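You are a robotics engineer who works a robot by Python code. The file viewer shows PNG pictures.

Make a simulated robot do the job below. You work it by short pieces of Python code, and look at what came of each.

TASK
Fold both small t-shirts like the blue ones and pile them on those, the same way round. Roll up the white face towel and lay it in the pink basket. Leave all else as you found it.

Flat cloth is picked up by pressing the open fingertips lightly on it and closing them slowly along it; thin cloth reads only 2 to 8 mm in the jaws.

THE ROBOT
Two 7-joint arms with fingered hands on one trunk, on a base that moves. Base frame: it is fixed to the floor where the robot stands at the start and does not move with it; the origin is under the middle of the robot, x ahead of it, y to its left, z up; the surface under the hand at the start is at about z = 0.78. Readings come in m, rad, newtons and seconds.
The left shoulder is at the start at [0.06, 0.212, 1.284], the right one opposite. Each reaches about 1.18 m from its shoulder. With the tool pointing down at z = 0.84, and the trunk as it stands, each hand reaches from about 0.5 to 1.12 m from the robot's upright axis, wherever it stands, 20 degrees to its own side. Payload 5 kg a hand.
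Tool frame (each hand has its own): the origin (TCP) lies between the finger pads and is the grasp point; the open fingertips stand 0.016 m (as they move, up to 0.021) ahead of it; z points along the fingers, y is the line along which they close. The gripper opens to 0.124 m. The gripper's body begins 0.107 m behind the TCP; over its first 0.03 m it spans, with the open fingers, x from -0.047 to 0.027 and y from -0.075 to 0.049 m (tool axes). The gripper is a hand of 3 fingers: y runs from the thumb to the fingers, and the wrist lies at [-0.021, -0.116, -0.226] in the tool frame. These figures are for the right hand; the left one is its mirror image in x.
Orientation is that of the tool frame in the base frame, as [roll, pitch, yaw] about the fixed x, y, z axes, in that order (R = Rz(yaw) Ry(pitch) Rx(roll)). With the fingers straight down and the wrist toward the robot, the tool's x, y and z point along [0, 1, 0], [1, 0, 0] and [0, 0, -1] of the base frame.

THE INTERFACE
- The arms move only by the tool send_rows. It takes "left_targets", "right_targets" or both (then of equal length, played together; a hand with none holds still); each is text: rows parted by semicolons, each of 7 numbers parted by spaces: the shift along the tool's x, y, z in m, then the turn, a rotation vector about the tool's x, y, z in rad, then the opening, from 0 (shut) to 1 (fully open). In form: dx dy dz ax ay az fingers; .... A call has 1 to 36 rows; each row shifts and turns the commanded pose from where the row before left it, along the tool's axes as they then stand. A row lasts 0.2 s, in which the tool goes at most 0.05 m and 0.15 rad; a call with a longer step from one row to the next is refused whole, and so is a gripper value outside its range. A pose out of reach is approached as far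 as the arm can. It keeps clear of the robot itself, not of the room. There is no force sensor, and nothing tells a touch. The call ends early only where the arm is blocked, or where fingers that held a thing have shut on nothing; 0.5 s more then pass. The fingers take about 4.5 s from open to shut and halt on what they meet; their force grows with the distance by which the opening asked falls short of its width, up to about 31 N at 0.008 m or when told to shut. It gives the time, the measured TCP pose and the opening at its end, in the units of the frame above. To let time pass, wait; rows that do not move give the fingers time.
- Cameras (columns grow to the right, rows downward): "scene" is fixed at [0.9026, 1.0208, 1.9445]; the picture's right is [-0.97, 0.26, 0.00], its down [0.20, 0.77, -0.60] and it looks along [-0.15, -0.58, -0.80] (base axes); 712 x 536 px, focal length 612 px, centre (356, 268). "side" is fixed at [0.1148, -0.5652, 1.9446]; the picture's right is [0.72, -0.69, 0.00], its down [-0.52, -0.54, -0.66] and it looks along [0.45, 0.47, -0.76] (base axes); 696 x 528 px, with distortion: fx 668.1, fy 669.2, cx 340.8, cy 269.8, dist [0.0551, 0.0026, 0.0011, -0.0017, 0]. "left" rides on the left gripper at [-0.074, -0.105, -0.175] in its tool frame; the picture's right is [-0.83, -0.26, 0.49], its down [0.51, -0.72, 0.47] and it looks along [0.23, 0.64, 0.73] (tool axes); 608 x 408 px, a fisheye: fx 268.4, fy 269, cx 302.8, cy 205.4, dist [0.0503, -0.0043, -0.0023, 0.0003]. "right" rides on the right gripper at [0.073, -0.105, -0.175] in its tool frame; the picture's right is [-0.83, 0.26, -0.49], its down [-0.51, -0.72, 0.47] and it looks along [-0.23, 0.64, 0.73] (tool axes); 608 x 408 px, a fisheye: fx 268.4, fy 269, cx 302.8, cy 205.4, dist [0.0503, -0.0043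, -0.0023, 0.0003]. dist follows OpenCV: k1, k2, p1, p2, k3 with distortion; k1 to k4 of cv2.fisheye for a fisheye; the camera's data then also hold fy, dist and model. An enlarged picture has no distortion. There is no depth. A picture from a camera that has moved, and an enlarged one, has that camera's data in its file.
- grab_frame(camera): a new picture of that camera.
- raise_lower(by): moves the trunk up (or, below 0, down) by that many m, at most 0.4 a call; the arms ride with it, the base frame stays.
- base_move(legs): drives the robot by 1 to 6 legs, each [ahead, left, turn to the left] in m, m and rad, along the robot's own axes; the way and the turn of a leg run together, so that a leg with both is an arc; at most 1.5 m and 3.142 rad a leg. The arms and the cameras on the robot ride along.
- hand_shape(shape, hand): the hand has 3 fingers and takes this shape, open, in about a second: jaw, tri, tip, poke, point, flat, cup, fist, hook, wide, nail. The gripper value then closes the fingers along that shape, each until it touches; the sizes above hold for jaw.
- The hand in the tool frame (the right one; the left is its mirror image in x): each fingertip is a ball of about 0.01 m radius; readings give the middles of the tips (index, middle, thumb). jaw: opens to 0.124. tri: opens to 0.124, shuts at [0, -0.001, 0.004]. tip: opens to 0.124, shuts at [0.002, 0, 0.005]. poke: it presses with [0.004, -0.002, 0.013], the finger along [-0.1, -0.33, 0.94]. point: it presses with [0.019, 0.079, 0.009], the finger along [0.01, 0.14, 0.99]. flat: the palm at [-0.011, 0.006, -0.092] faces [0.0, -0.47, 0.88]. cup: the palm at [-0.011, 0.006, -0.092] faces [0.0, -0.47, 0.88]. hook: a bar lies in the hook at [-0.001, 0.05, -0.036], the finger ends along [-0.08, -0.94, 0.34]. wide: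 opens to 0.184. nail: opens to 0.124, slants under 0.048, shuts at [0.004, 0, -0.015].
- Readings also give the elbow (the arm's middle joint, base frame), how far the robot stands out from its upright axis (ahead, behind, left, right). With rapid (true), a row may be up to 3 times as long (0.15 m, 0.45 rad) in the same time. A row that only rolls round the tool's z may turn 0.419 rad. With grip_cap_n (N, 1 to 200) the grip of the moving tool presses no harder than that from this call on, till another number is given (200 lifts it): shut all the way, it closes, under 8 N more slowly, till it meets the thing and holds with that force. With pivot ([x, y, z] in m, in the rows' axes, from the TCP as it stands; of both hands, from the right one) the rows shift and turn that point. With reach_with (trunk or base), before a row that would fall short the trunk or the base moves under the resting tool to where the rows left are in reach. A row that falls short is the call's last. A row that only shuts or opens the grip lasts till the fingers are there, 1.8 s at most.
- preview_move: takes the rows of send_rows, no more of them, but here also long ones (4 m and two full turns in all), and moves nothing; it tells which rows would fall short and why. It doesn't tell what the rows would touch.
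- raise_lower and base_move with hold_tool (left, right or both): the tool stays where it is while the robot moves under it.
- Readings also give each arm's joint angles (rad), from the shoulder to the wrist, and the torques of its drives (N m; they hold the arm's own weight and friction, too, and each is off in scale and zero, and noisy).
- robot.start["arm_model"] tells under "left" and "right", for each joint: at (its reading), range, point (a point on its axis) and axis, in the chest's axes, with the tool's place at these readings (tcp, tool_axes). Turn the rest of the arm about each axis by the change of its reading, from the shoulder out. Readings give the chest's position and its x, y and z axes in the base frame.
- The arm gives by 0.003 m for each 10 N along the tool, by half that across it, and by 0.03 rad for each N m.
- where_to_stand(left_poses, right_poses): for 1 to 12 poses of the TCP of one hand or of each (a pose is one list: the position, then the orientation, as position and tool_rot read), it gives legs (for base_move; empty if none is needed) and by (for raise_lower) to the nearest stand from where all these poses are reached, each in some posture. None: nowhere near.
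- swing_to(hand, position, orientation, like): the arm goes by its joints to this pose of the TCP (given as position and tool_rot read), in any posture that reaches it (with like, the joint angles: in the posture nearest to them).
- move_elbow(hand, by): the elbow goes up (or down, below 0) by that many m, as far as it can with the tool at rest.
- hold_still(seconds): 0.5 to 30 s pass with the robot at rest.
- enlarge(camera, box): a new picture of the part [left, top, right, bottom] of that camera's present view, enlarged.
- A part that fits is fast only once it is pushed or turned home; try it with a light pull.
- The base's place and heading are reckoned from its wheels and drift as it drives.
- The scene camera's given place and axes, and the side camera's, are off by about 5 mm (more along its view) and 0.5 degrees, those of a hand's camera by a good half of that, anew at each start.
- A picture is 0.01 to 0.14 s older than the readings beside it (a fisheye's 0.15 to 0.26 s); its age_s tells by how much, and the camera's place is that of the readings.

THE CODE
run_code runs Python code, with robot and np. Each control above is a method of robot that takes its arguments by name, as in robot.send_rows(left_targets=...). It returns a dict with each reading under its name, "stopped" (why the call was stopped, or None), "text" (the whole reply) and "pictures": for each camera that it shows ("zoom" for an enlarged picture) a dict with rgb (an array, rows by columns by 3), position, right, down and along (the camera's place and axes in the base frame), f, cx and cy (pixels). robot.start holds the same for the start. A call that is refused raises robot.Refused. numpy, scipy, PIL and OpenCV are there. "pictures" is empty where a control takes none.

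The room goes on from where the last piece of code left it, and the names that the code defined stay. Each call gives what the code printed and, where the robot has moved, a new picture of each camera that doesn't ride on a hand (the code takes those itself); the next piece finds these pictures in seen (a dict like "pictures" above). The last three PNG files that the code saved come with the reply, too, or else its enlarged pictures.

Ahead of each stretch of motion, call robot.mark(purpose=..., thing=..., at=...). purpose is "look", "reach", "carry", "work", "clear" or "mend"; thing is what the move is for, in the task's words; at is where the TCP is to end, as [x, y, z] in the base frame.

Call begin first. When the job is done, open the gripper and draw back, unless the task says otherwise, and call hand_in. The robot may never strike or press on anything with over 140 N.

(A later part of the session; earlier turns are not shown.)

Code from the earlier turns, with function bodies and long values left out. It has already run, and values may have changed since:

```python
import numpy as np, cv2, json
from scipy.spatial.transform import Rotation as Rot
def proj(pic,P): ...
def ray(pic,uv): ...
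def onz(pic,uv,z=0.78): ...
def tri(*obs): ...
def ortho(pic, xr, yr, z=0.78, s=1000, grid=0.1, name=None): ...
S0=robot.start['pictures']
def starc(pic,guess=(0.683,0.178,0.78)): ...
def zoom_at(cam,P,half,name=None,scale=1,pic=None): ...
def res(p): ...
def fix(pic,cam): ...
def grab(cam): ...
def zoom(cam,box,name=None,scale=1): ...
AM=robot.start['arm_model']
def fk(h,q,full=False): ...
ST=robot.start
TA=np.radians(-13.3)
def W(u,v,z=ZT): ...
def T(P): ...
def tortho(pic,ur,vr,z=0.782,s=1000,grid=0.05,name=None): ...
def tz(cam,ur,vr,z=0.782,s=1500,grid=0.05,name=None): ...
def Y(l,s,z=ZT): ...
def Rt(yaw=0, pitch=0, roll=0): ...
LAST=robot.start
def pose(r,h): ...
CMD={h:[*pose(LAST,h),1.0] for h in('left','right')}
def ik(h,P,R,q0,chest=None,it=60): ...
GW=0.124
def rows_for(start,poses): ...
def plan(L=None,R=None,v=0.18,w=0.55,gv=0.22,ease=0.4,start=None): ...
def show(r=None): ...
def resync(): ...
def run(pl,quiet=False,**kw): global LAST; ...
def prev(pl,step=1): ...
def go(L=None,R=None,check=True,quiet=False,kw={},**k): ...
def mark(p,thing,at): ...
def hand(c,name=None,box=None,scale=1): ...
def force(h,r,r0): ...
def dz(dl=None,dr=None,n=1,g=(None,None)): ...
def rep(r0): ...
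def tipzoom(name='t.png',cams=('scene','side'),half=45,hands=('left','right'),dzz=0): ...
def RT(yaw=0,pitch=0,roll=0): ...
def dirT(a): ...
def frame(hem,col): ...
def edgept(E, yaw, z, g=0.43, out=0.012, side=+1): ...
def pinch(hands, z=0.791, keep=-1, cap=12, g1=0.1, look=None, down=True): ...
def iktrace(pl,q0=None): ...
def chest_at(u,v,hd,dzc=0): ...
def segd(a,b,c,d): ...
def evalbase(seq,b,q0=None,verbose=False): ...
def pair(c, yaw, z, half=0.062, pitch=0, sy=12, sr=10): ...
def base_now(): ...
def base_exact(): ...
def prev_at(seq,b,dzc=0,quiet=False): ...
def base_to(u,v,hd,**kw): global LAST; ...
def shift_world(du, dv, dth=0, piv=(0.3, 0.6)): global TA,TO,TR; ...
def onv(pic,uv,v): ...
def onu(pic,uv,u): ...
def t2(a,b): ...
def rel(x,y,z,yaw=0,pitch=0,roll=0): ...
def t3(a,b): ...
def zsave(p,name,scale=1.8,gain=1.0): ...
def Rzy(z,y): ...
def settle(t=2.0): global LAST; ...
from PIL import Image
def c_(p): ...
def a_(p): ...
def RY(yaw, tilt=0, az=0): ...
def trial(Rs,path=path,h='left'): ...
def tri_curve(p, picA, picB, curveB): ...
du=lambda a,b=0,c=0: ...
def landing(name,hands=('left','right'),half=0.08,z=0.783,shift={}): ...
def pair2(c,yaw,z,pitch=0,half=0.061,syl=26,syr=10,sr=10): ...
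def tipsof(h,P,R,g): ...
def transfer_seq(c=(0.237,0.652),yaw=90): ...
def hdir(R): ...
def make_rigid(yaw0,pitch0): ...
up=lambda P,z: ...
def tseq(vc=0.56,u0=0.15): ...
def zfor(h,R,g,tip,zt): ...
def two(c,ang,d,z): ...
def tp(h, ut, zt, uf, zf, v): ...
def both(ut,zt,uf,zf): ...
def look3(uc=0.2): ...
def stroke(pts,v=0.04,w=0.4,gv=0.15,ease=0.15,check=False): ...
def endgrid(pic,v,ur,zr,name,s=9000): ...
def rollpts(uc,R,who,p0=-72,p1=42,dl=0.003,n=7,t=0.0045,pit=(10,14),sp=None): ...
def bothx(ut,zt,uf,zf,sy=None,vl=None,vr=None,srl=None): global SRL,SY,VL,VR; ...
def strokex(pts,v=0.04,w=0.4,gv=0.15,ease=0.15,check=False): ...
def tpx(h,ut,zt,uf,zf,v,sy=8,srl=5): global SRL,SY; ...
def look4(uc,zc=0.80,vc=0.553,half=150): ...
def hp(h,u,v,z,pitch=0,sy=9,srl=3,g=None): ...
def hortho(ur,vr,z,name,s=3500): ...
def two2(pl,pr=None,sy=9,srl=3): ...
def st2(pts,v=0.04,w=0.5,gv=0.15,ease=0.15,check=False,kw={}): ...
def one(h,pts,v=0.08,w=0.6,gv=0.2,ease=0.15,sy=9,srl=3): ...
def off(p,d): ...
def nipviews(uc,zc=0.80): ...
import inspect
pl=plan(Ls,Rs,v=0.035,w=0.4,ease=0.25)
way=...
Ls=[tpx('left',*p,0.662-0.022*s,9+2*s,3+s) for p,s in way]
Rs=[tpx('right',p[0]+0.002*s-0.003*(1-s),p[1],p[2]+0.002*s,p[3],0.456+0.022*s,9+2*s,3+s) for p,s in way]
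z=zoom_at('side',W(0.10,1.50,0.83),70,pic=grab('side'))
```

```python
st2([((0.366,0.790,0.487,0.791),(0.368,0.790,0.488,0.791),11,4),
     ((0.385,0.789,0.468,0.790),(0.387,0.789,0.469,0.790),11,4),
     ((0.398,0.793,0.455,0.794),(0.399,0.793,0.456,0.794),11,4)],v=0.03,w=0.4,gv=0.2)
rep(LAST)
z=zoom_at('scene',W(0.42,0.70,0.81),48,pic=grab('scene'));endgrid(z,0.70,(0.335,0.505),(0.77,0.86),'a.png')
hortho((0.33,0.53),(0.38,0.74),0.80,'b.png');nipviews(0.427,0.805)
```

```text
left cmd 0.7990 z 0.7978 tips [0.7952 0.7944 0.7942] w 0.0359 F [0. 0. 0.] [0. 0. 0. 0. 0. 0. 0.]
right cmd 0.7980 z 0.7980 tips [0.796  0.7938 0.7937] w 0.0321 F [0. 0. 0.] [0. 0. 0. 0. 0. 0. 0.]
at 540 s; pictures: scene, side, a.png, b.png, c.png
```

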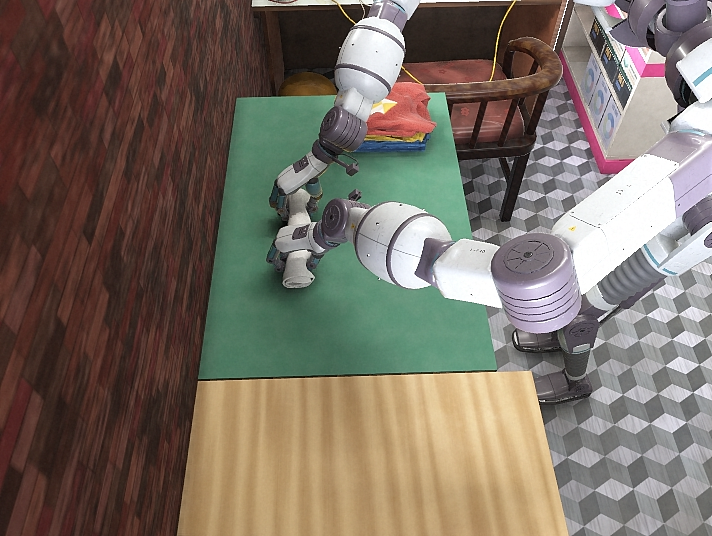

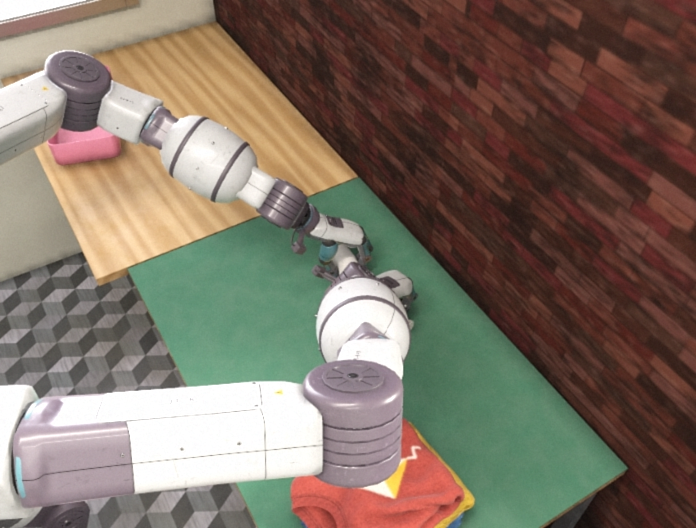

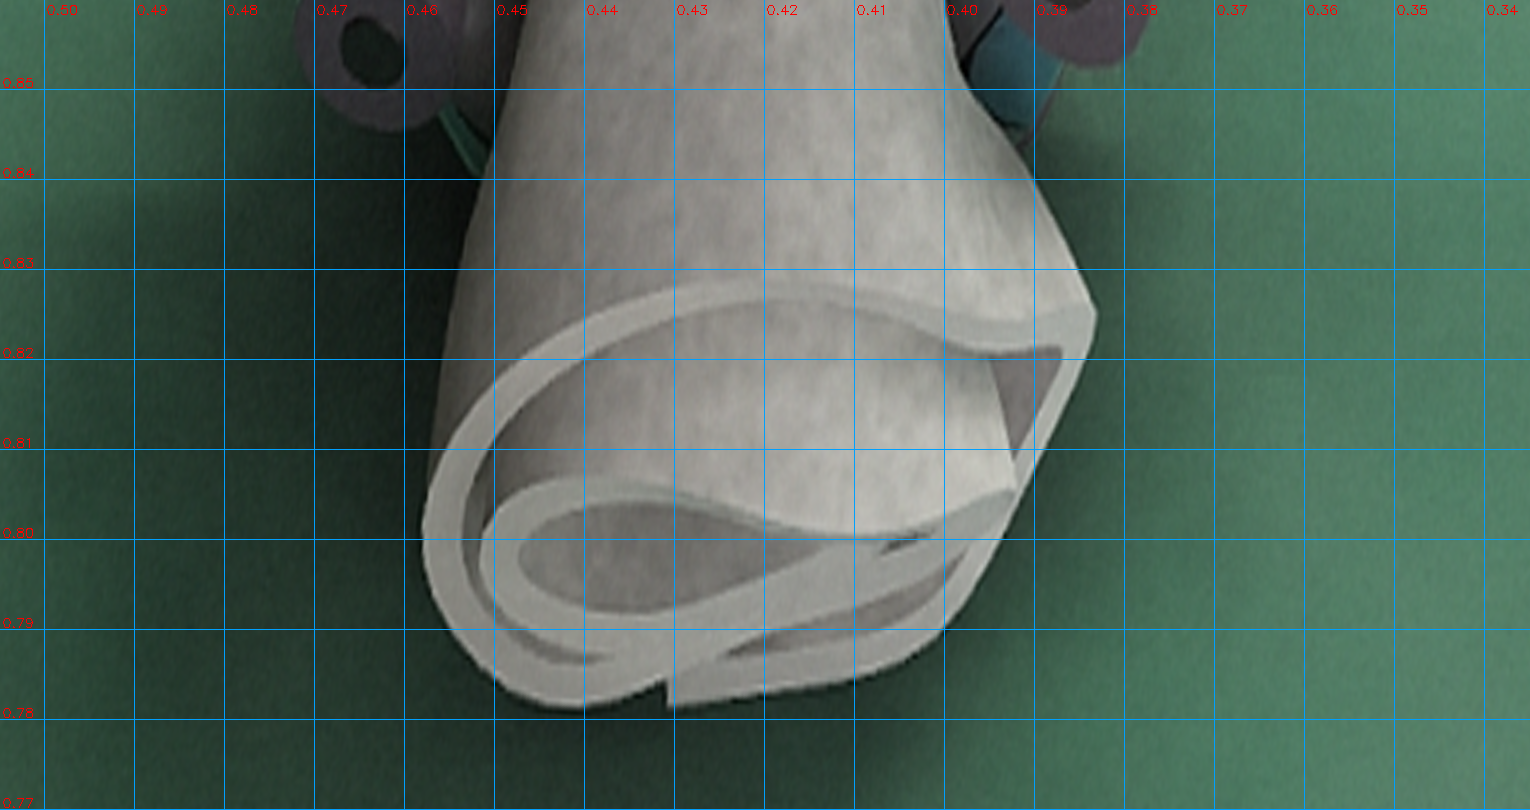

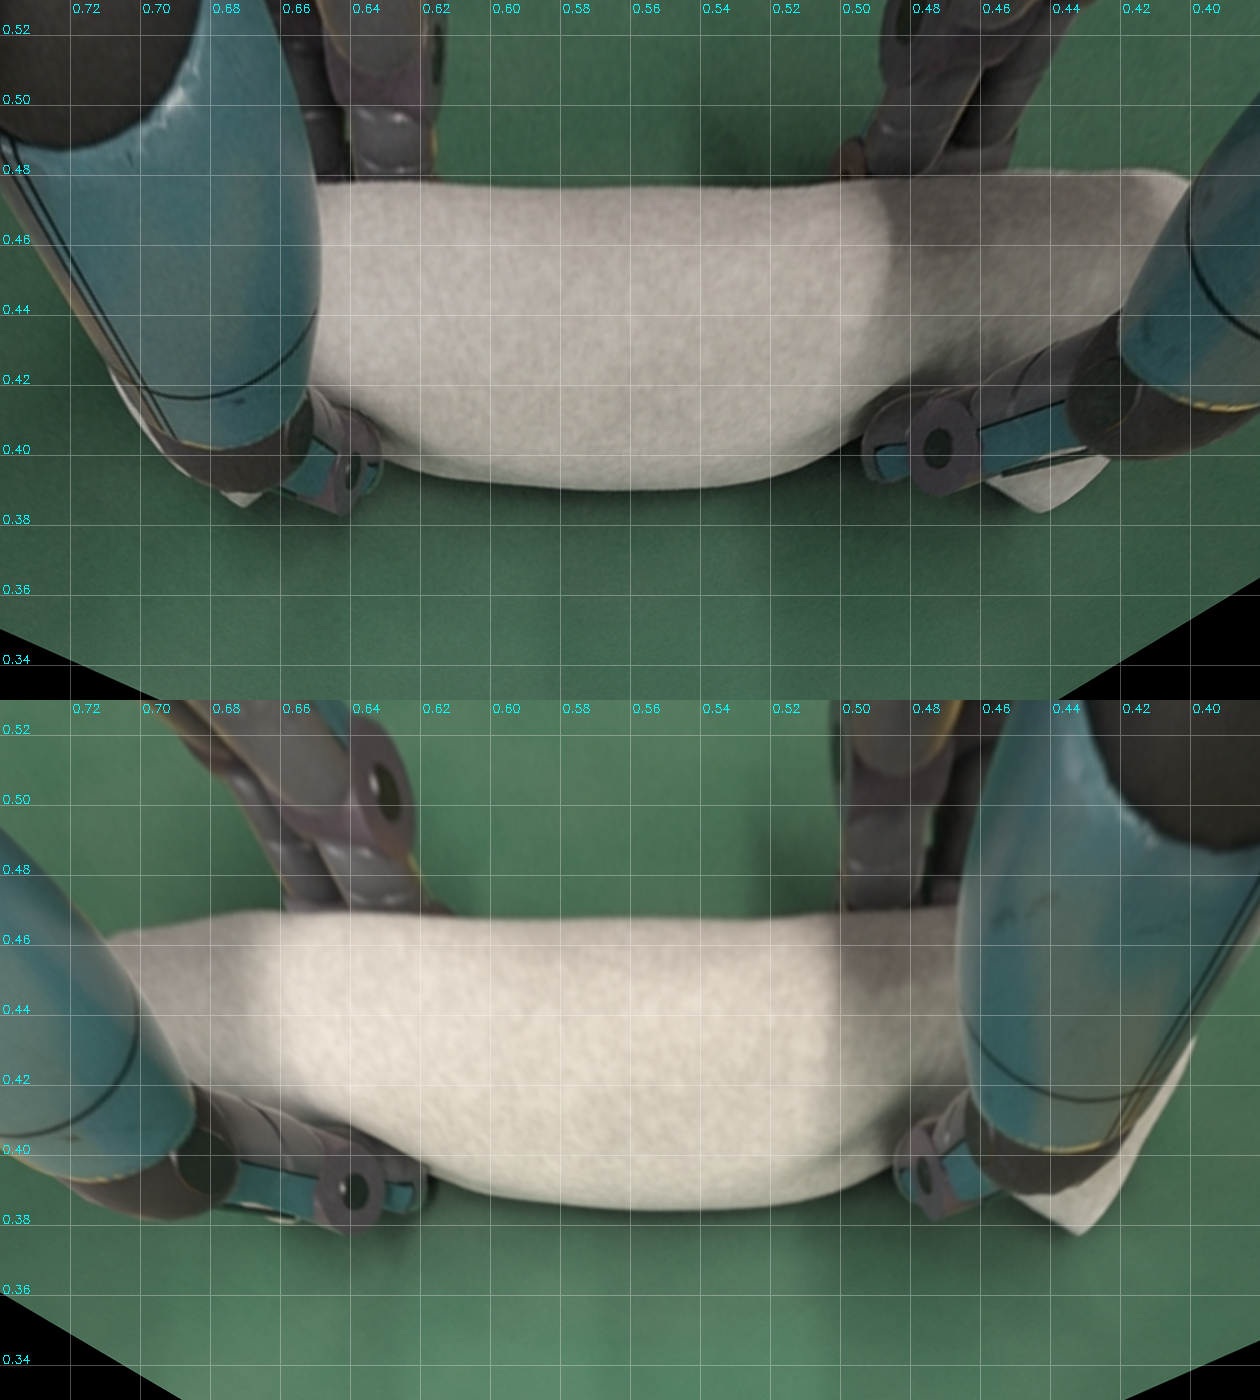

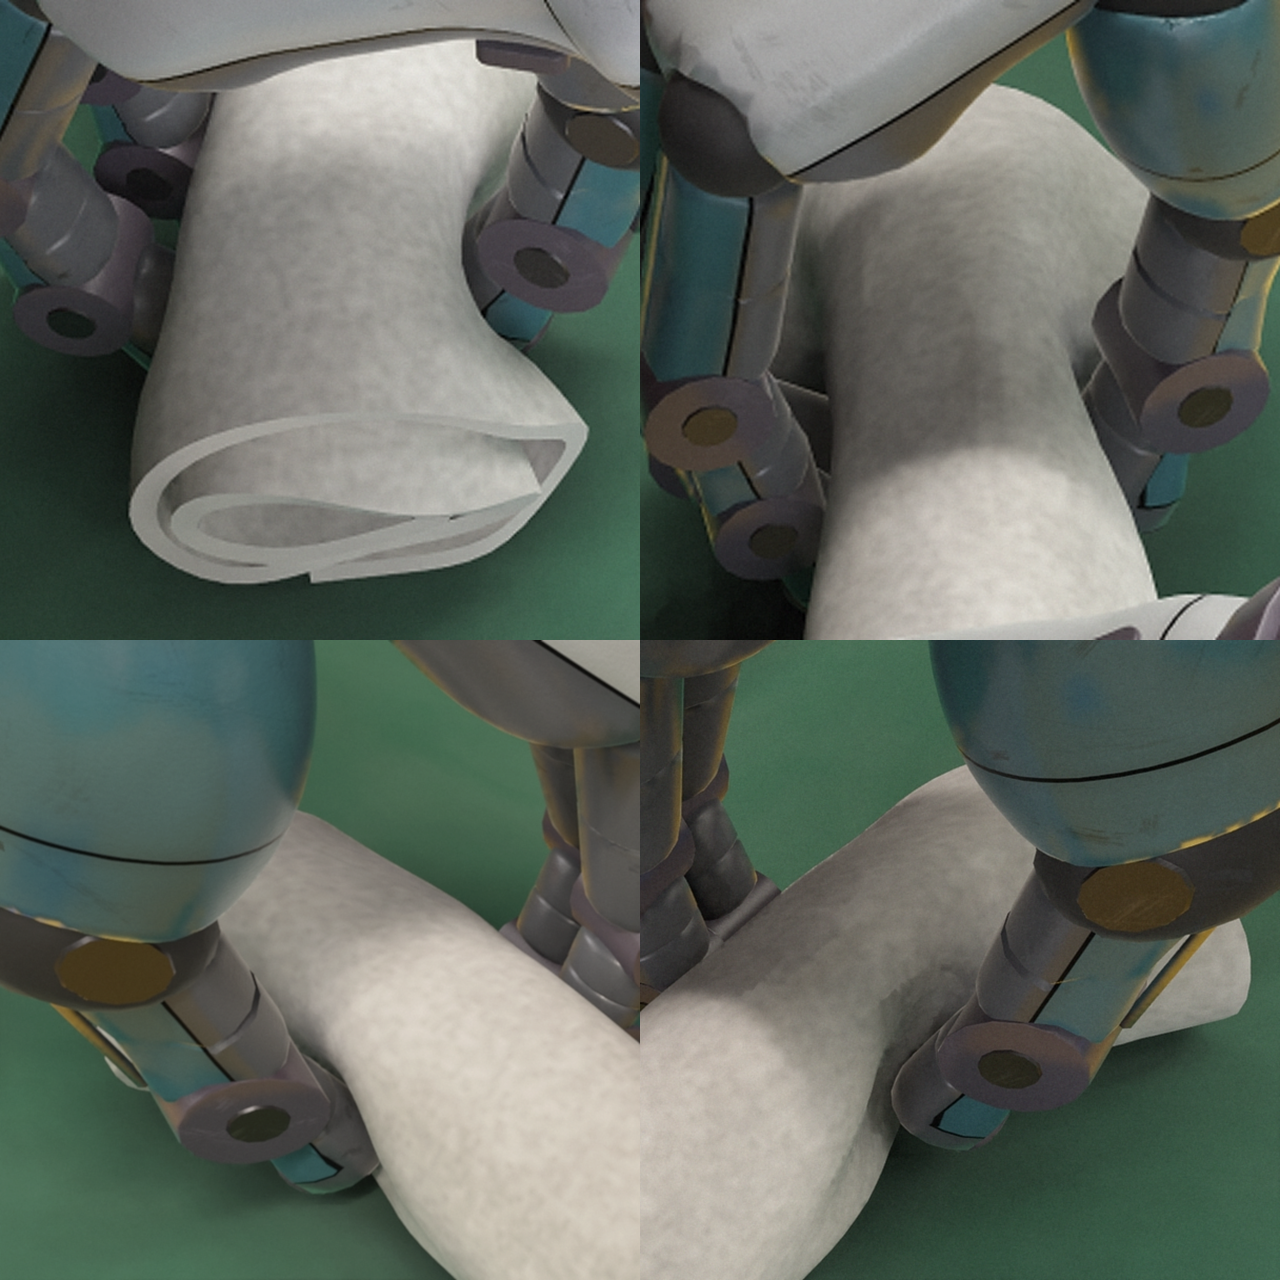

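```python
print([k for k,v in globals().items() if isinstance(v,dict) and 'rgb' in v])
for k,v in list(globals().items()):
    if isinstance(v,dict) and 'rgb' in v and 'position' in v:
        try:
            uv=proj(v,W(0.10,1.50,0.83))
            if np.linalg.norm(v['position']-S0['side']['position'])<0.05 and 0<uv[0]<v['rgb'].shape[1] and 0<uv[1]<v['rgb'].shape[0]: print(k,v['rgb'].shape,uv.round(),v['f'])
        except Exception as e: print(k,e)
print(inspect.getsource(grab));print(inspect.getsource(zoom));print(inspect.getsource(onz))
im=S0['side']['rgb'][40:190,20:170];Image.fromarray(im).resize((1200,1200),Image.BICUBIC).save('a.png')
z=zoom('side',[35,105,135,181]);zsave(z,'b.png',2.0);ZB=z;print(z['rgb'].shape)
```

```text
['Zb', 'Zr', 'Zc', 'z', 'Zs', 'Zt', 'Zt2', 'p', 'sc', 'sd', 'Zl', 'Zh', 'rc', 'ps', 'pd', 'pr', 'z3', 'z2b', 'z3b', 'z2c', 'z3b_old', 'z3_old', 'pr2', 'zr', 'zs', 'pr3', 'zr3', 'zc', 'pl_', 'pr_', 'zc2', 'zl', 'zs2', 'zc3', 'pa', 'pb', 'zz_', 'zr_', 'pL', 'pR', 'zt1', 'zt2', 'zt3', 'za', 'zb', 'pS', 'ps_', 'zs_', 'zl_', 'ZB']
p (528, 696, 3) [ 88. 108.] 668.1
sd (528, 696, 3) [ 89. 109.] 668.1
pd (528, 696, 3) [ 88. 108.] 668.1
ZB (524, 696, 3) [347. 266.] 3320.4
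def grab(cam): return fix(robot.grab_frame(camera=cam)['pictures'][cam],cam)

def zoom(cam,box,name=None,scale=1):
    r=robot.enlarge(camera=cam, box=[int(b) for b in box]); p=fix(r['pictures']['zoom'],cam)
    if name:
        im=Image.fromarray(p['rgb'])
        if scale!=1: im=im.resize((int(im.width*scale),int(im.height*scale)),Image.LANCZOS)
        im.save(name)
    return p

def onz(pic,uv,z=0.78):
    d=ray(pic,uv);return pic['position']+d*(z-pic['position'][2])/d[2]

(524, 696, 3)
at 540 s; pictures: a.png, b.png
```

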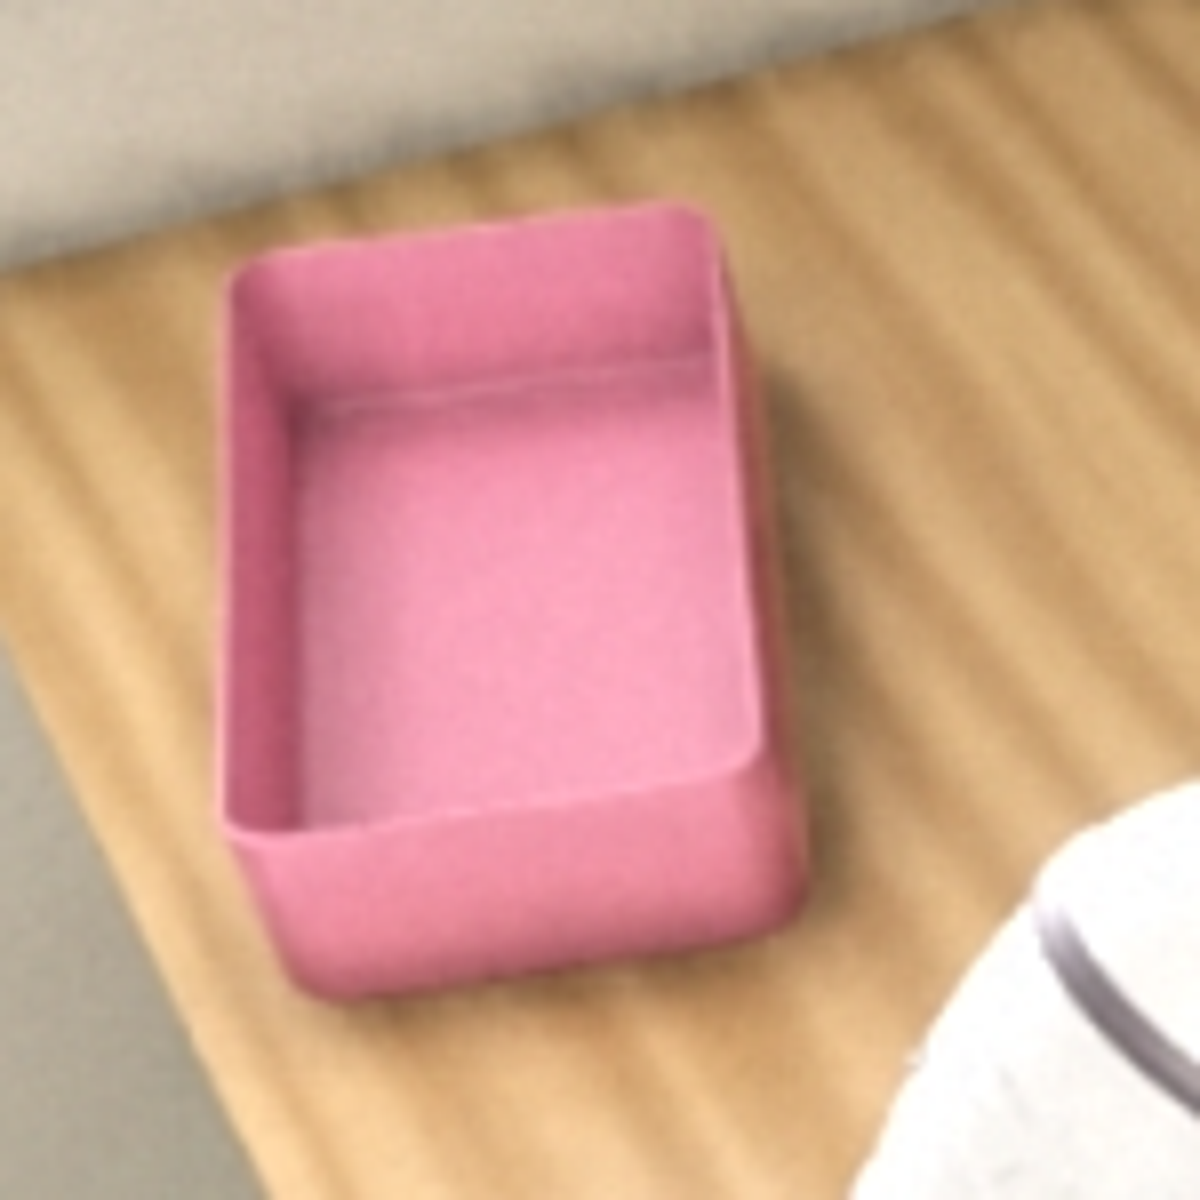

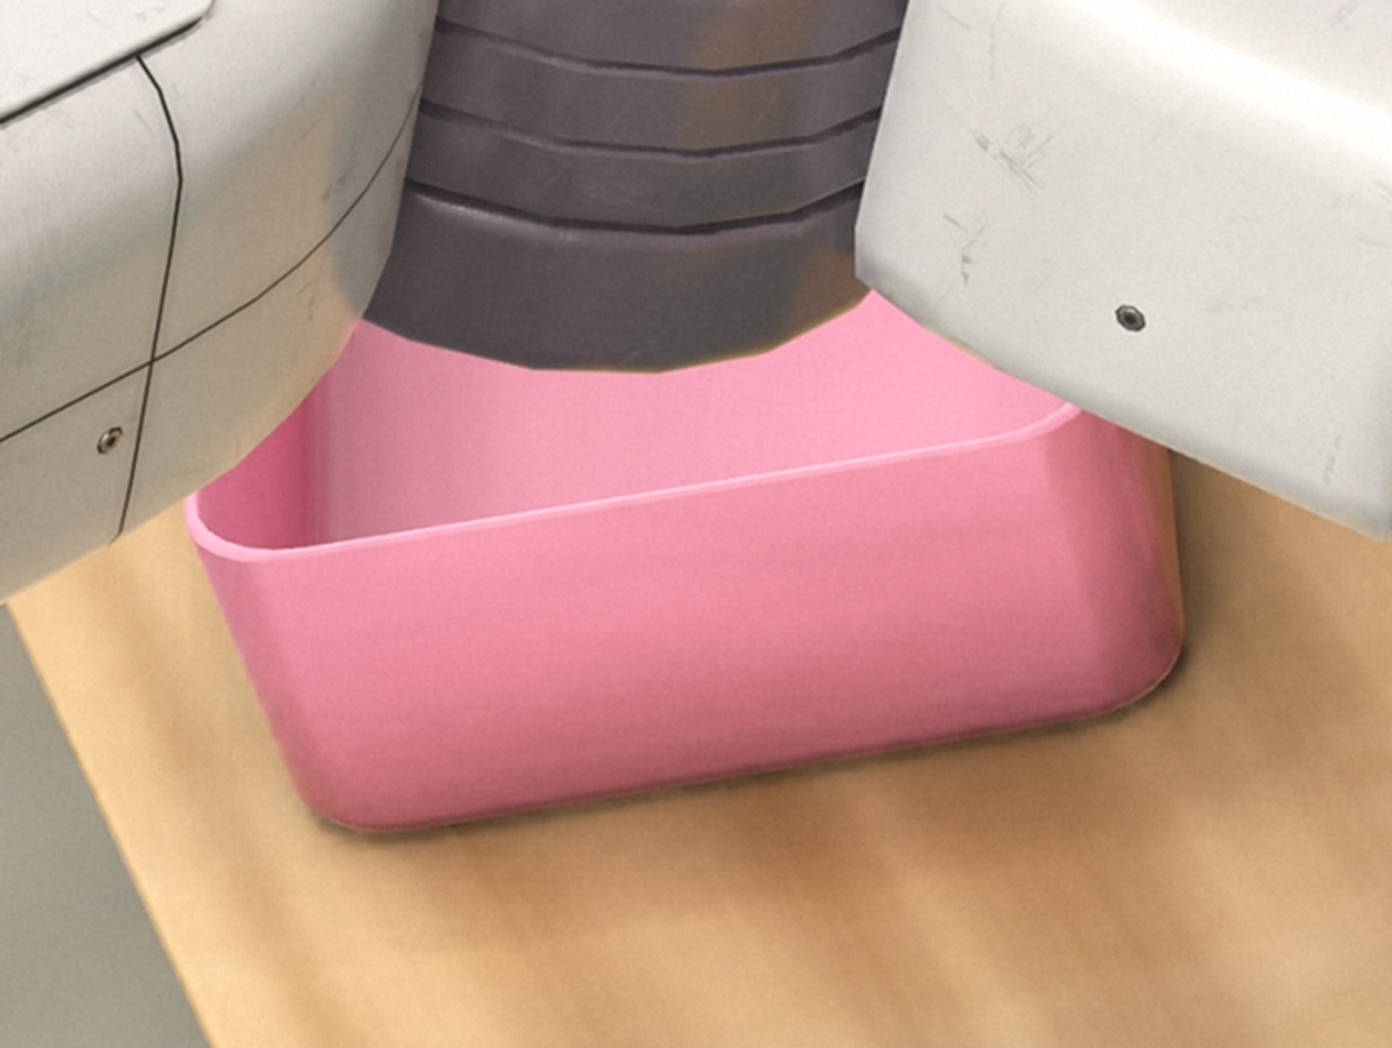

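```python
from scipy.optimize import least_squares
ps0=grab('side');ps0=dict(ps0);ps0['rgb']=S0['side']['rgb']
def s8(x,y): return (20+(x+0.5)/8-0.5,40+(y+0.5)/8-0.5)
def s2(x,y): return ((x+0.5)/2-0.5,(y+0.5)/2-0.5)
obs=[(ZB,s2(420,826),'b',1,-1,0),(ZB,s2(1060,722),'b',1,-1,0),(ZB,s2(330,553),'t',1,-1,0),(ZB,s2(980,447),'t',1,-1,0),
(ZB,s2(1171,460),'b',0,1,0),(ZB,s2(1182,600),'b',0,1,0),
(ps0,s8(222,330),'t',0,-1,0),(ps0,s8(219,780),'t',0,-1,0),(ps0,s8(726,280),'t',0,1,0),(ps0,s8(766,720),'t',0,1,0),
(ps0,s8(300,245),'t',1,1,0),(ps0,s8(640,202),'t',1,1,0),(ps0,s8(350,402),'f',1,1,0.004),(ps0,s8(680,357),'f',1,1,0.004),(ps0,s8(298,450),'f',0,-1,0.004),(ps0,s8(303,800),'f',0,-1,0.004)]
def res(x):
    cu,cv_,yw,wd,ln,H=x;Rz=Rot.from_euler('z',yw,degrees=True).as_matrix()[:2,:2];r=[]
    for pic,uv,lev,ax,sg,ins in obs:
        zz={'b':0.779,'t':0.778+H,'f':0.783}[lev];q=Rz.T@(T(onz(pic,uv,zz))[:2]-[cu,cv_])
        r.append(q[ax]-sg*([wd,ln][ax]/2-ins))
    return np.array(r)
s=least_squares(res,[0.1,1.5,-14,0.18,0.33,0.1]);print(s.x.round(4),(res(s.x)*1000).round(1));BK=s.x
# table edge of the wooden table
for uv in [s2(30,640),s2(210,1040)]: print('table edge',T(onz(ZB,uv,0.778)).round(3))
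for uv in [s8(0,270),s8(1000,0)]: print('wall',T(onz(ps0,uv,0.778)).round(3))
print(LAST['text'][:2500])
```

```text
[  0.0864   1.5132 -15.4445   0.1703   0.3539   0.0674] [ 0.6 -0.2 -0.3 -0.  -0.4 -0.7 -1.5 -0.5  0.6  0.5  0.4 -0.4 -0.   0.
  0.3  1.8]
table edge [-0.071  1.457  0.778]
table edge [-0.072  1.319  0.778]
wall [-0.016  1.855  0.778]
wall [0.379 1.855 0.778]
time_s: 540.0
left_position: [0.8155, 0.1371, 0.7978]
left_tool_rot: [3.088, 0.056, 1.143]
left_grip_width: 0.0359
left_shape: jaw
left_fingertips: [[-0.0076, 0.022, 0.0042], [0.0161, 0.0271, 0.004], [0.0, -0.0223, 0.0024]]
left_joint angles: [1.778, 0.628, -1.874, 1.529, 0.75, -0.677, 1.166]
left_joint torques: [44.91, 1.35, 15.97, 1.49, -0.85, 0.77, 0.43]
left_elbow: [0.514, 0.57, 1.1988]
right_position: [0.7779, -0.0215, 0.798]
right_tool_rot: [3.091, -0.058, 1.532]
right_grip_width: 0.0321
right_shape: jaw
right_fingertips: [[0.0078, 0.0248, 0.0037], [-0.0147, 0.0245, 0.0046], [0.0011, -0.0231, 0.0032]]
right_joint angles: [1.918, 0.532, -2.093, 1.557, 0.693, -0.695, 1.494]
right_joint torques: [48.54, 0.0, 17.29, 2.31, -0.21, -0.04, 0.62]
right_elbow: [0.3779, -0.313, 1.247]
left joints allow a turn about the tool's z of: [0.349, -2.793]
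right joints allow a turn about the tool's z of: [2.618, -0.524]
trunk travel left (down, up): [-0.477, 0.087]
robot x, y, heading: [-0.0178, 0.1979, -0.185]
stands out: [0.91, 0.26, 0.56, 0.52]
chest position: [0.0187, 0.1896, 1.294]
chest axes: [[0.9064, -0.1693, -0.387], [0.1836, 0.983, 0.0], [0.3804, -0.071, 0.9221]]
at 540 s; pictures: none, as the robot has not moved
```

```python
for h in AM: print(h,np.array(AM[h]['range']).round(2).tolist(),np.array(AM[h]['point']).round(3).tolist(),np.array(AM[h]['at']).round(2))
for h in CMD: print(h,'elbow T',T(np.array(LAST[h+'_elbow'])).round(3),'start elbow',T(np.array(ST[h+'_elbow'])).round(3))
print(ST['stands out'] if 'stands out' in ST else None, ST['chest position'],ST['chest axes'])
Image.fromarray(S0['side']['rgb']).resize((1392,1056),Image.LANCZOS).save('a.png')
Image.fromarray(S0['scene']['rgb']).resize((1424,1072),Image.LANCZOS).save('b.png')
print(list(S0.keys()))
Image.fromarray(np.hstack([grab('left')['rgb'],grab('right')['rgb']])).resize((1824,612),Image.LANCZOS).save('c.png')
```

```text
left [[-1.15, 2.97], [-0.4, 2.57], [-2.57, 2.57], [0.03, 2.51], [-2.86, 2.86], [-2.01, 2.01], [-3.0, 3.0]] [[0.02, 0.128, 0.0], [0.02, 0.212, 0.0], [0.132, 0.258, -0.077], [0.415, 0.362, -0.227], [0.489, 0.345, -0.102], [0.573, 0.288, 0.181], [0.621, 0.288, 0.153]] [ 0.97  0.33 -0.09  1.92  0.33 -1.81  0.2 ]
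right [[-1.15, 2.97], [-0.4, 2.57], [-2.57, 2.57], [0.03, 2.51], [-2.86, 2.86], [-2.01, 2.01], [-3.0, 3.0]] [[0.02, -0.128, 0.0], [0.02, -0.212, 0.0], [0.104, -0.258, -0.107], [0.327, -0.364, -0.336], [0.408, -0.339, -0.217], [0.509, -0.268, 0.057], [0.557, -0.268, 0.029]] [ 0.66  0.33 -0.07  2.17  0.29 -1.74  0.24]
left elbow T [0.035 0.992 1.199] start elbow [-0.091  0.748  0.921]
right elbow T [0.106 0.101 1.247] start elbow [-0.044  0.013  0.855]
[0.85, 0.26, 0.44, 0.44] [0.0415, 0.0002, 1.2919] [[0.9205, 0.0, -0.3907], [0.0, 1.0, 0.0], [0.3907, 0.0, 0.9205]]
['scene', 'right', 'left', 'side']
at 540 s; pictures: a.png, b.png, c.png
```

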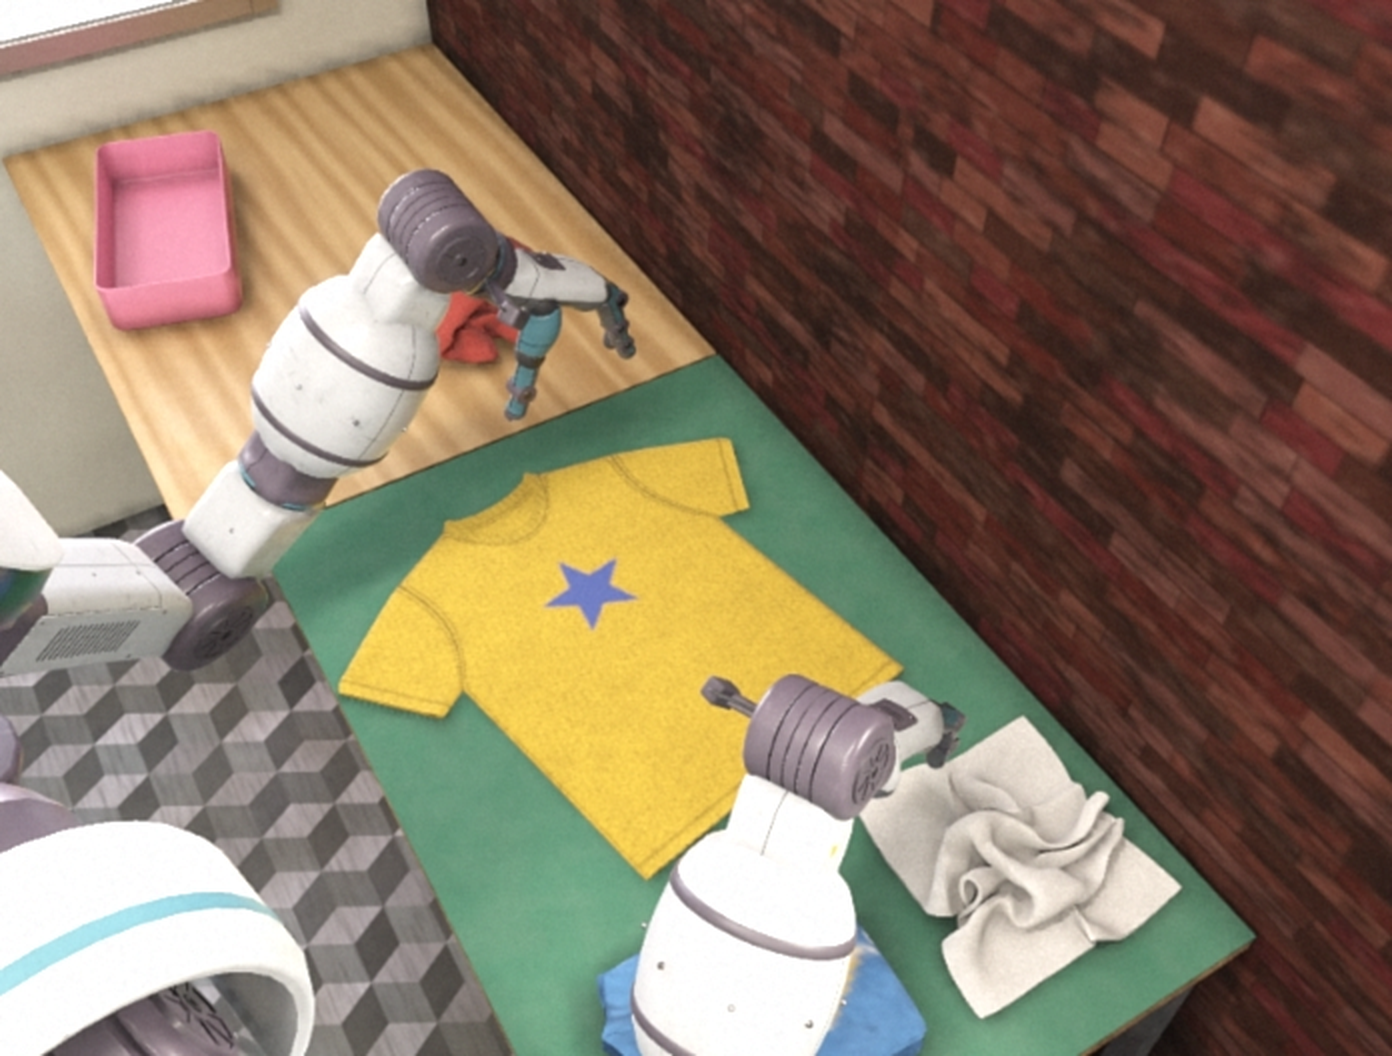

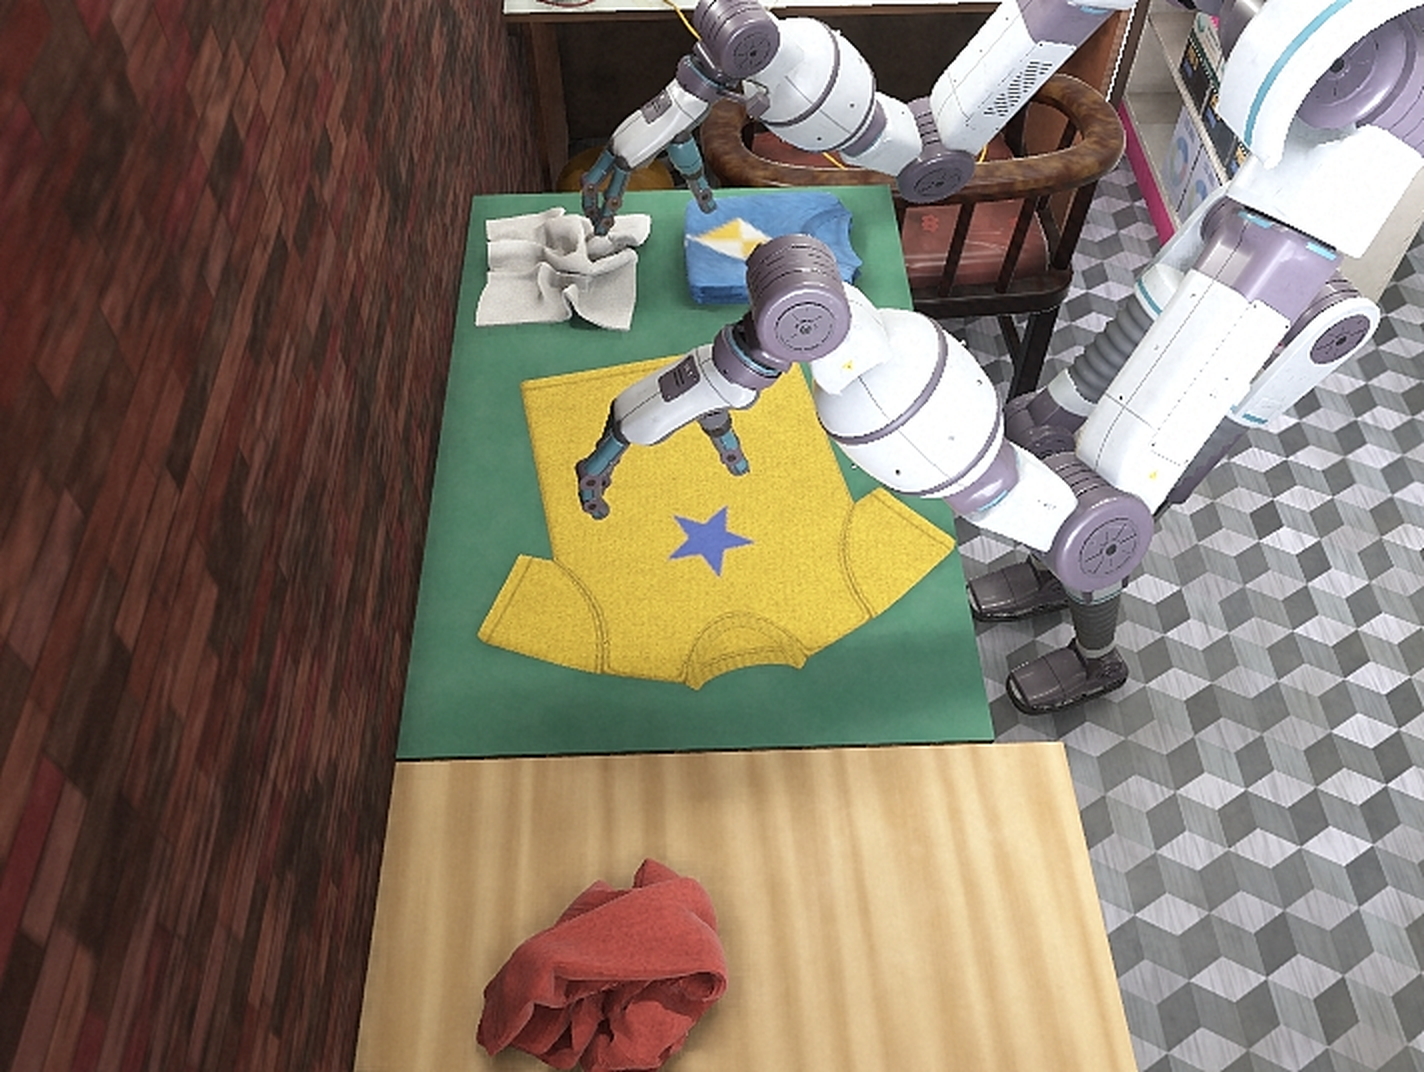

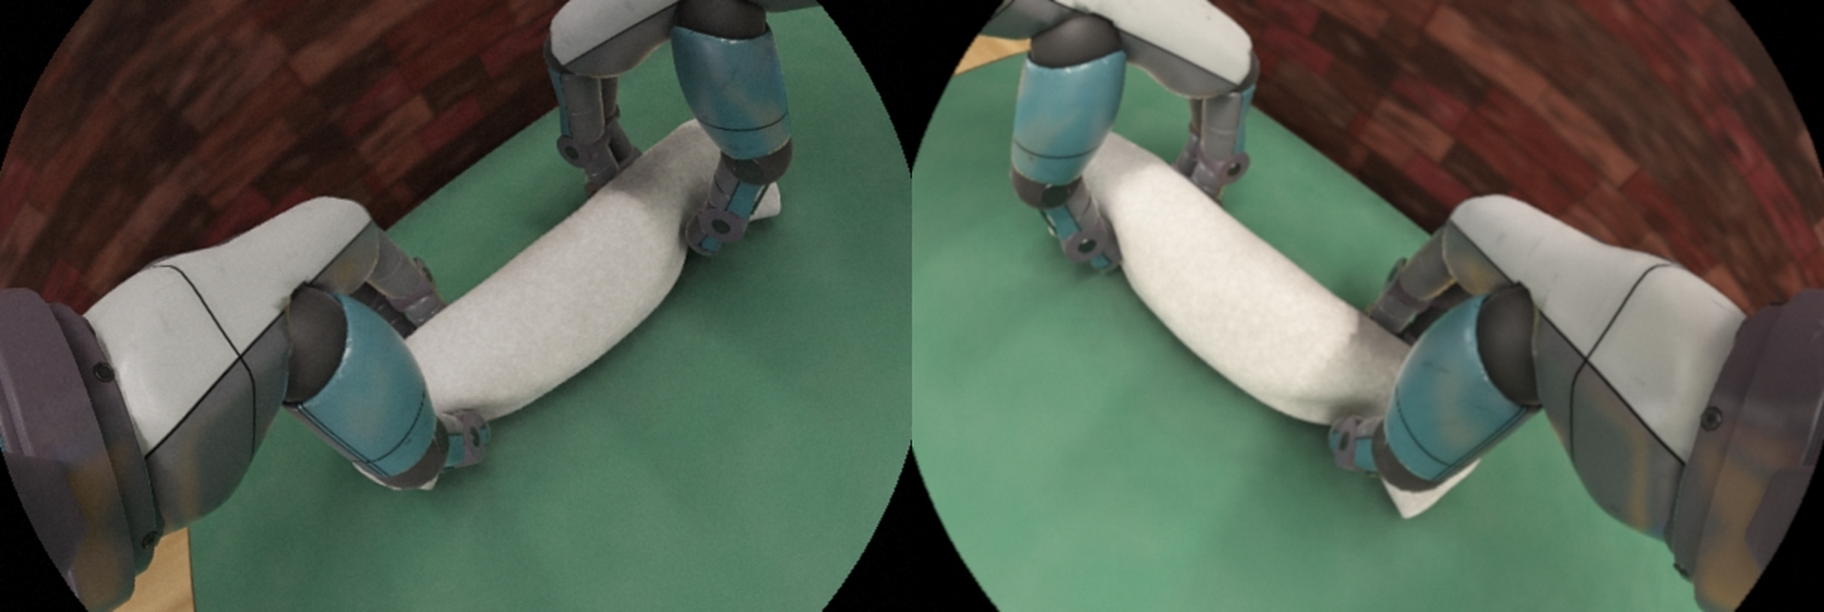

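```python
print('sill',[T(onv(ps0,uv,1.855)).round(3) for uv in[(0,40),(137,5)]] if 'onv' in globals() else None)
CMDs={h:list(CMD[h]) for h in CMD}
rig=make_rigid(0,0)
M0=T((CMD['left'][0]+CMD['right'][0])/2);print('mid',M0.round(3))
p0,h0=base_exact();b0=(*T(p0)[:2],np.degrees(h0-TA));print(b0)
def rel_seq(b,n=10):
    # pair poses in the present stand that equal the pose over the basket at stand b
    dh=b[2]-b0[2];Rz=Rot.from_euler('z',-dh,degrees=True).as_matrix()[:2,:2]
    c=np.array(b0[:2])+Rz@(BK[:2]-np.array(b[:2]));yaw=BK[2]-dh
    seq=[rig(*(M0[:2]+(c-M0[:2])*s),0.80+0.12*min(1,3*s),yaw*s,0) for s in np.linspace(0.1,1,n)]+[rig(*c,0.81,yaw,0)]
    return seq,c,yaw
def ev(b):
    seq,c,yaw=rel_seq(b);dh=b[2]-b0[2];Rz=Rot.from_euler('z',dh,degrees=True).as_matrix()[:2,:2]
    out={};err=0;mg=9;q6=9
    for i,h in enumerate(('left','right')):
        q=np.array(LAST[h+'_joint angles']);rg=np.array(AM[h]['range'])
        for x in seq:
            q,e,pts=ik(h,x[i][0],x[i][1],q,it=100);err=max(err,e);mg=min(mg,np.minimum(q-rg[:,0],rg[:,1]-q).min());q6=min(q6,abs(q[5]))
        P=np.array([T(p) for p in pts]);P[:,:2]=(P[:,:2]-b0[:2])@Rz.T+b[:2];out[h]=(q,P)
    dq=max(np.abs(out[h][0]-LAST[h+'_joint angles']).max() for h in out)
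    print(b,'err %.4f marg %.2f q6 %.2f dq %.2f'%(err,mg,q6,dq),'Lelbow',out['left'][1][3].round(2),'Lwrist',out['left'][1][5].round(2),'Relbow',out['right'][1][3].round(2),'q4 %.2f %.2f'%(out['left'][0][3],out['right'][0][3]),'sep %.2f'%segd(*out['left'][1][[3,5]],*out['right'][1][[3,5]]),'c',c.round(2),'yaw %.0f'%yaw)
for b in [(-0.55,1.2,15),(-0.6,1.0,25),(-0.6,1.0,15),(-0.6,1.0,35),(-0.55,1.0,25),(-0.5,0.95,30),(-0.65,1.1,15),(-0.7,1.15,10),(-0.6,1.05,20),(-0.5,0.9,20),(-0.65,1.05,5)]: ev(b)
```

```text
sill [array([-0.789,  2.117,  0.891]), array([-0.389,  2.212,  0.894])]
mid [0.427 0.559 0.799]
(np.float64(-0.401065355741997), np.float64(0.5053939170167032), np.float64(2.7204687980809146))
(-0.55, 1.2, 15) err 0.0002 marg 0.49 q6 0.35 dq 1.03 Lelbow [-0.33  1.85  1.25] Lwrist [0.01 1.68 1.03] Relbow [0.04 1.03 1.22] q4 1.69 1.87 sep 0.28 c [0.29 0.68] yaw -28
(-0.6, 1.0, 25) err 0.0001 marg 0.50 q6 0.52 dq 2.00 Lelbow [-0.41  1.62  1.18] Lwrist [0.01 1.68 1.03] Relbow [-0.02  1.01  1.22] q4 1.05 1.42 sep 0.26 c [0.43 0.72] yaw -38
(-0.6, 1.0, 15) err 0.0001 marg 0.31 q6 0.51 dq 1.99 Lelbow [-0.4   1.65  1.2 ] Lwrist [0.01 1.68 1.03] Relbow [-0.06  1.01  1.21] q4 1.19 1.29 sep 0.27 c [0.38 0.86] yaw -28
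(-0.6, 1.0, 35) err 0.0001 marg 0.50 q6 0.53 dq 2.07 Lelbow [-0.4   1.58  1.16] Lwrist [0.01 1.68 1.03] Relbow [0.02 1.03 1.23] q4 0.85 1.55 sep 0.25 c [0.45 0.57] yaw -48
(-0.55, 1.0, 25) err 0.0001 marg 0.48 q6 0.51 dq 1.95 Lelbow [-0.4   1.65  1.19] Lwrist [0.01 1.68 1.03] Relbow [0.03 1.02 1.22] q4 1.22 1.51 sep 0.27 c [0.38 0.74] yaw -38
(-0.5, 0.95, 30) err 0.0001 marg 0.41 q6 0.51 dq 2.07 Lelbow [-0.4   1.61  1.19] Lwrist [0.01 1.68 1.03] Relbow [0.07 1.03 1.21] q4 1.18 1.50 sep 0.26 c [0.38 0.74] yaw -43
(-0.65, 1.1, 15) err 0.0001 marg 0.50 q6 0.52 dq 1.72 Lelbow [-0.4   1.72  1.2 ] Lwrist [0.01 1.68 1.03] Relbow [-0.07  1.01  1.22] q4 1.24 1.46 sep 0.28 c [0.41 0.75] yaw -28
(-0.7, 1.15, 10) err 0.0001 marg 0.49 q6 0.51 dq 1.62 Lelbow [-0.39  1.75  1.2 ] Lwrist [0.01 1.68 1.03] Relbow [-0.13  1.02  1.23] q4 1.22 1.39 sep 0.28 c [0.43 0.77] yaw -23
(-0.6, 1.05, 20) err 0.0001 marg 0.50 q6 0.52 dq 1.84 Lelbow [-0.4   1.69  1.2 ] Lwrist [0.01 1.68 1.03] Relbow [-0.02  1.01  1.22] q4 1.24 1.50 sep 0.27 c [0.39 0.74] yaw -33
(-0.5, 0.9, 20) err 0.0002 marg 0.18 q6 0.50 dq 2.21 Lelbow [-0.38  1.57  1.2 ] Lwrist [0.01 1.68 1.03] Relbow [0.   1.01 1.2 ] q4 1.16 1.21 sep 0.25 c [0.34 0.92] yaw -33
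(-0.65, 1.05, 5) err 0.0002 marg 0.20 q6 0.51 dq 1.89 Lelbow [-0.39  1.69  1.22] Lwrist [0.01 1.68 1.03] Relbow [-0.13  1.01  1.2 ] q4 1.26 1.19 sep 0.27 c [0.35 0.94] yaw -18
at 540 s; pictures: none, as the robot has not moved
```

```python
for h in CMD: print(h,T(CMD[h][0]).round(3),round(CMD[h][2],3))
go([(CMD['left'][0]+[0,0,0.004],None,0.05)],[(CMD['right'][0]+[0,0,0.004],None,0.05)],v=0.02,w=0.3,gv=0.14,ease=0.1,check=False,quiet=True,kw=dict(grip_cap_n=9))
rep(LAST)
z=zoom_at('scene',W(0.42,0.70,0.81),48,pic=grab('scene'));endgrid(z,0.70,(0.335,0.505),(0.77,0.86),'a.png')
nipviews(0.427,0.805)
rig=make_rigid(0,0);M0=T((CMD['left'][0]+CMD['right'][0])/2);print(M0)
BB=(-0.57,1.0,25);ev(BB)
_,cB,yB=rel_seq(BB)
way=[rig(M0[0],M0[1],M0[2]+0.035,0,0),rig(*(M0[:2]+(cB-M0[:2])*0.25),0.895,yB*0.25,0),rig(*cB,0.93,yB,0)]
pl=plan([w[0] for w in way],[w[1] for w in way],v=[0.05,0.09,0.11],w=0.35,ease=0.5);prev(pl)
pl2=plan([w[0] for w in way+[rig(*cB,0.805,yB,0)]],[w[1] for w in way+[rig(*cB,0.805,yB,0)]],v=0.15,w=0.5,ease=0.3);prev(pl2)
```

```text
left [0.426 0.64  0.799] 0.294
right [0.428 0.478 0.798] 0.294
left cmd 0.8030 z 0.8017 tips [0.7989 0.7977 0.7986] w 0.0205 F [0. 0. 0.] [0. 0. 0. 0. 0. 0. 0.]
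right cmd 0.8020 z 0.8019 tips [0.7996 0.7986 0.7979] w 0.024 F [0. 0. 0.] [0. 0. 0. 0. 0. 0. 0.]
[0.42698708 0.559      0.80251824]
(-0.57, 1.0, 25) err 0.0001 marg 0.50 q6 0.52 dq 1.97 Lelbow [-0.4   1.64  1.18] Lwrist [0.01 1.68 1.03] Relbow [0.01 1.02 1.22] q4 1.16 1.48 sep 0.26 c [0.4  0.73] yaw -38
18 rows; every row is in reach
15 rows; every row is in reach
at 545 s; pictures: scene, side, a.png, c.png
```

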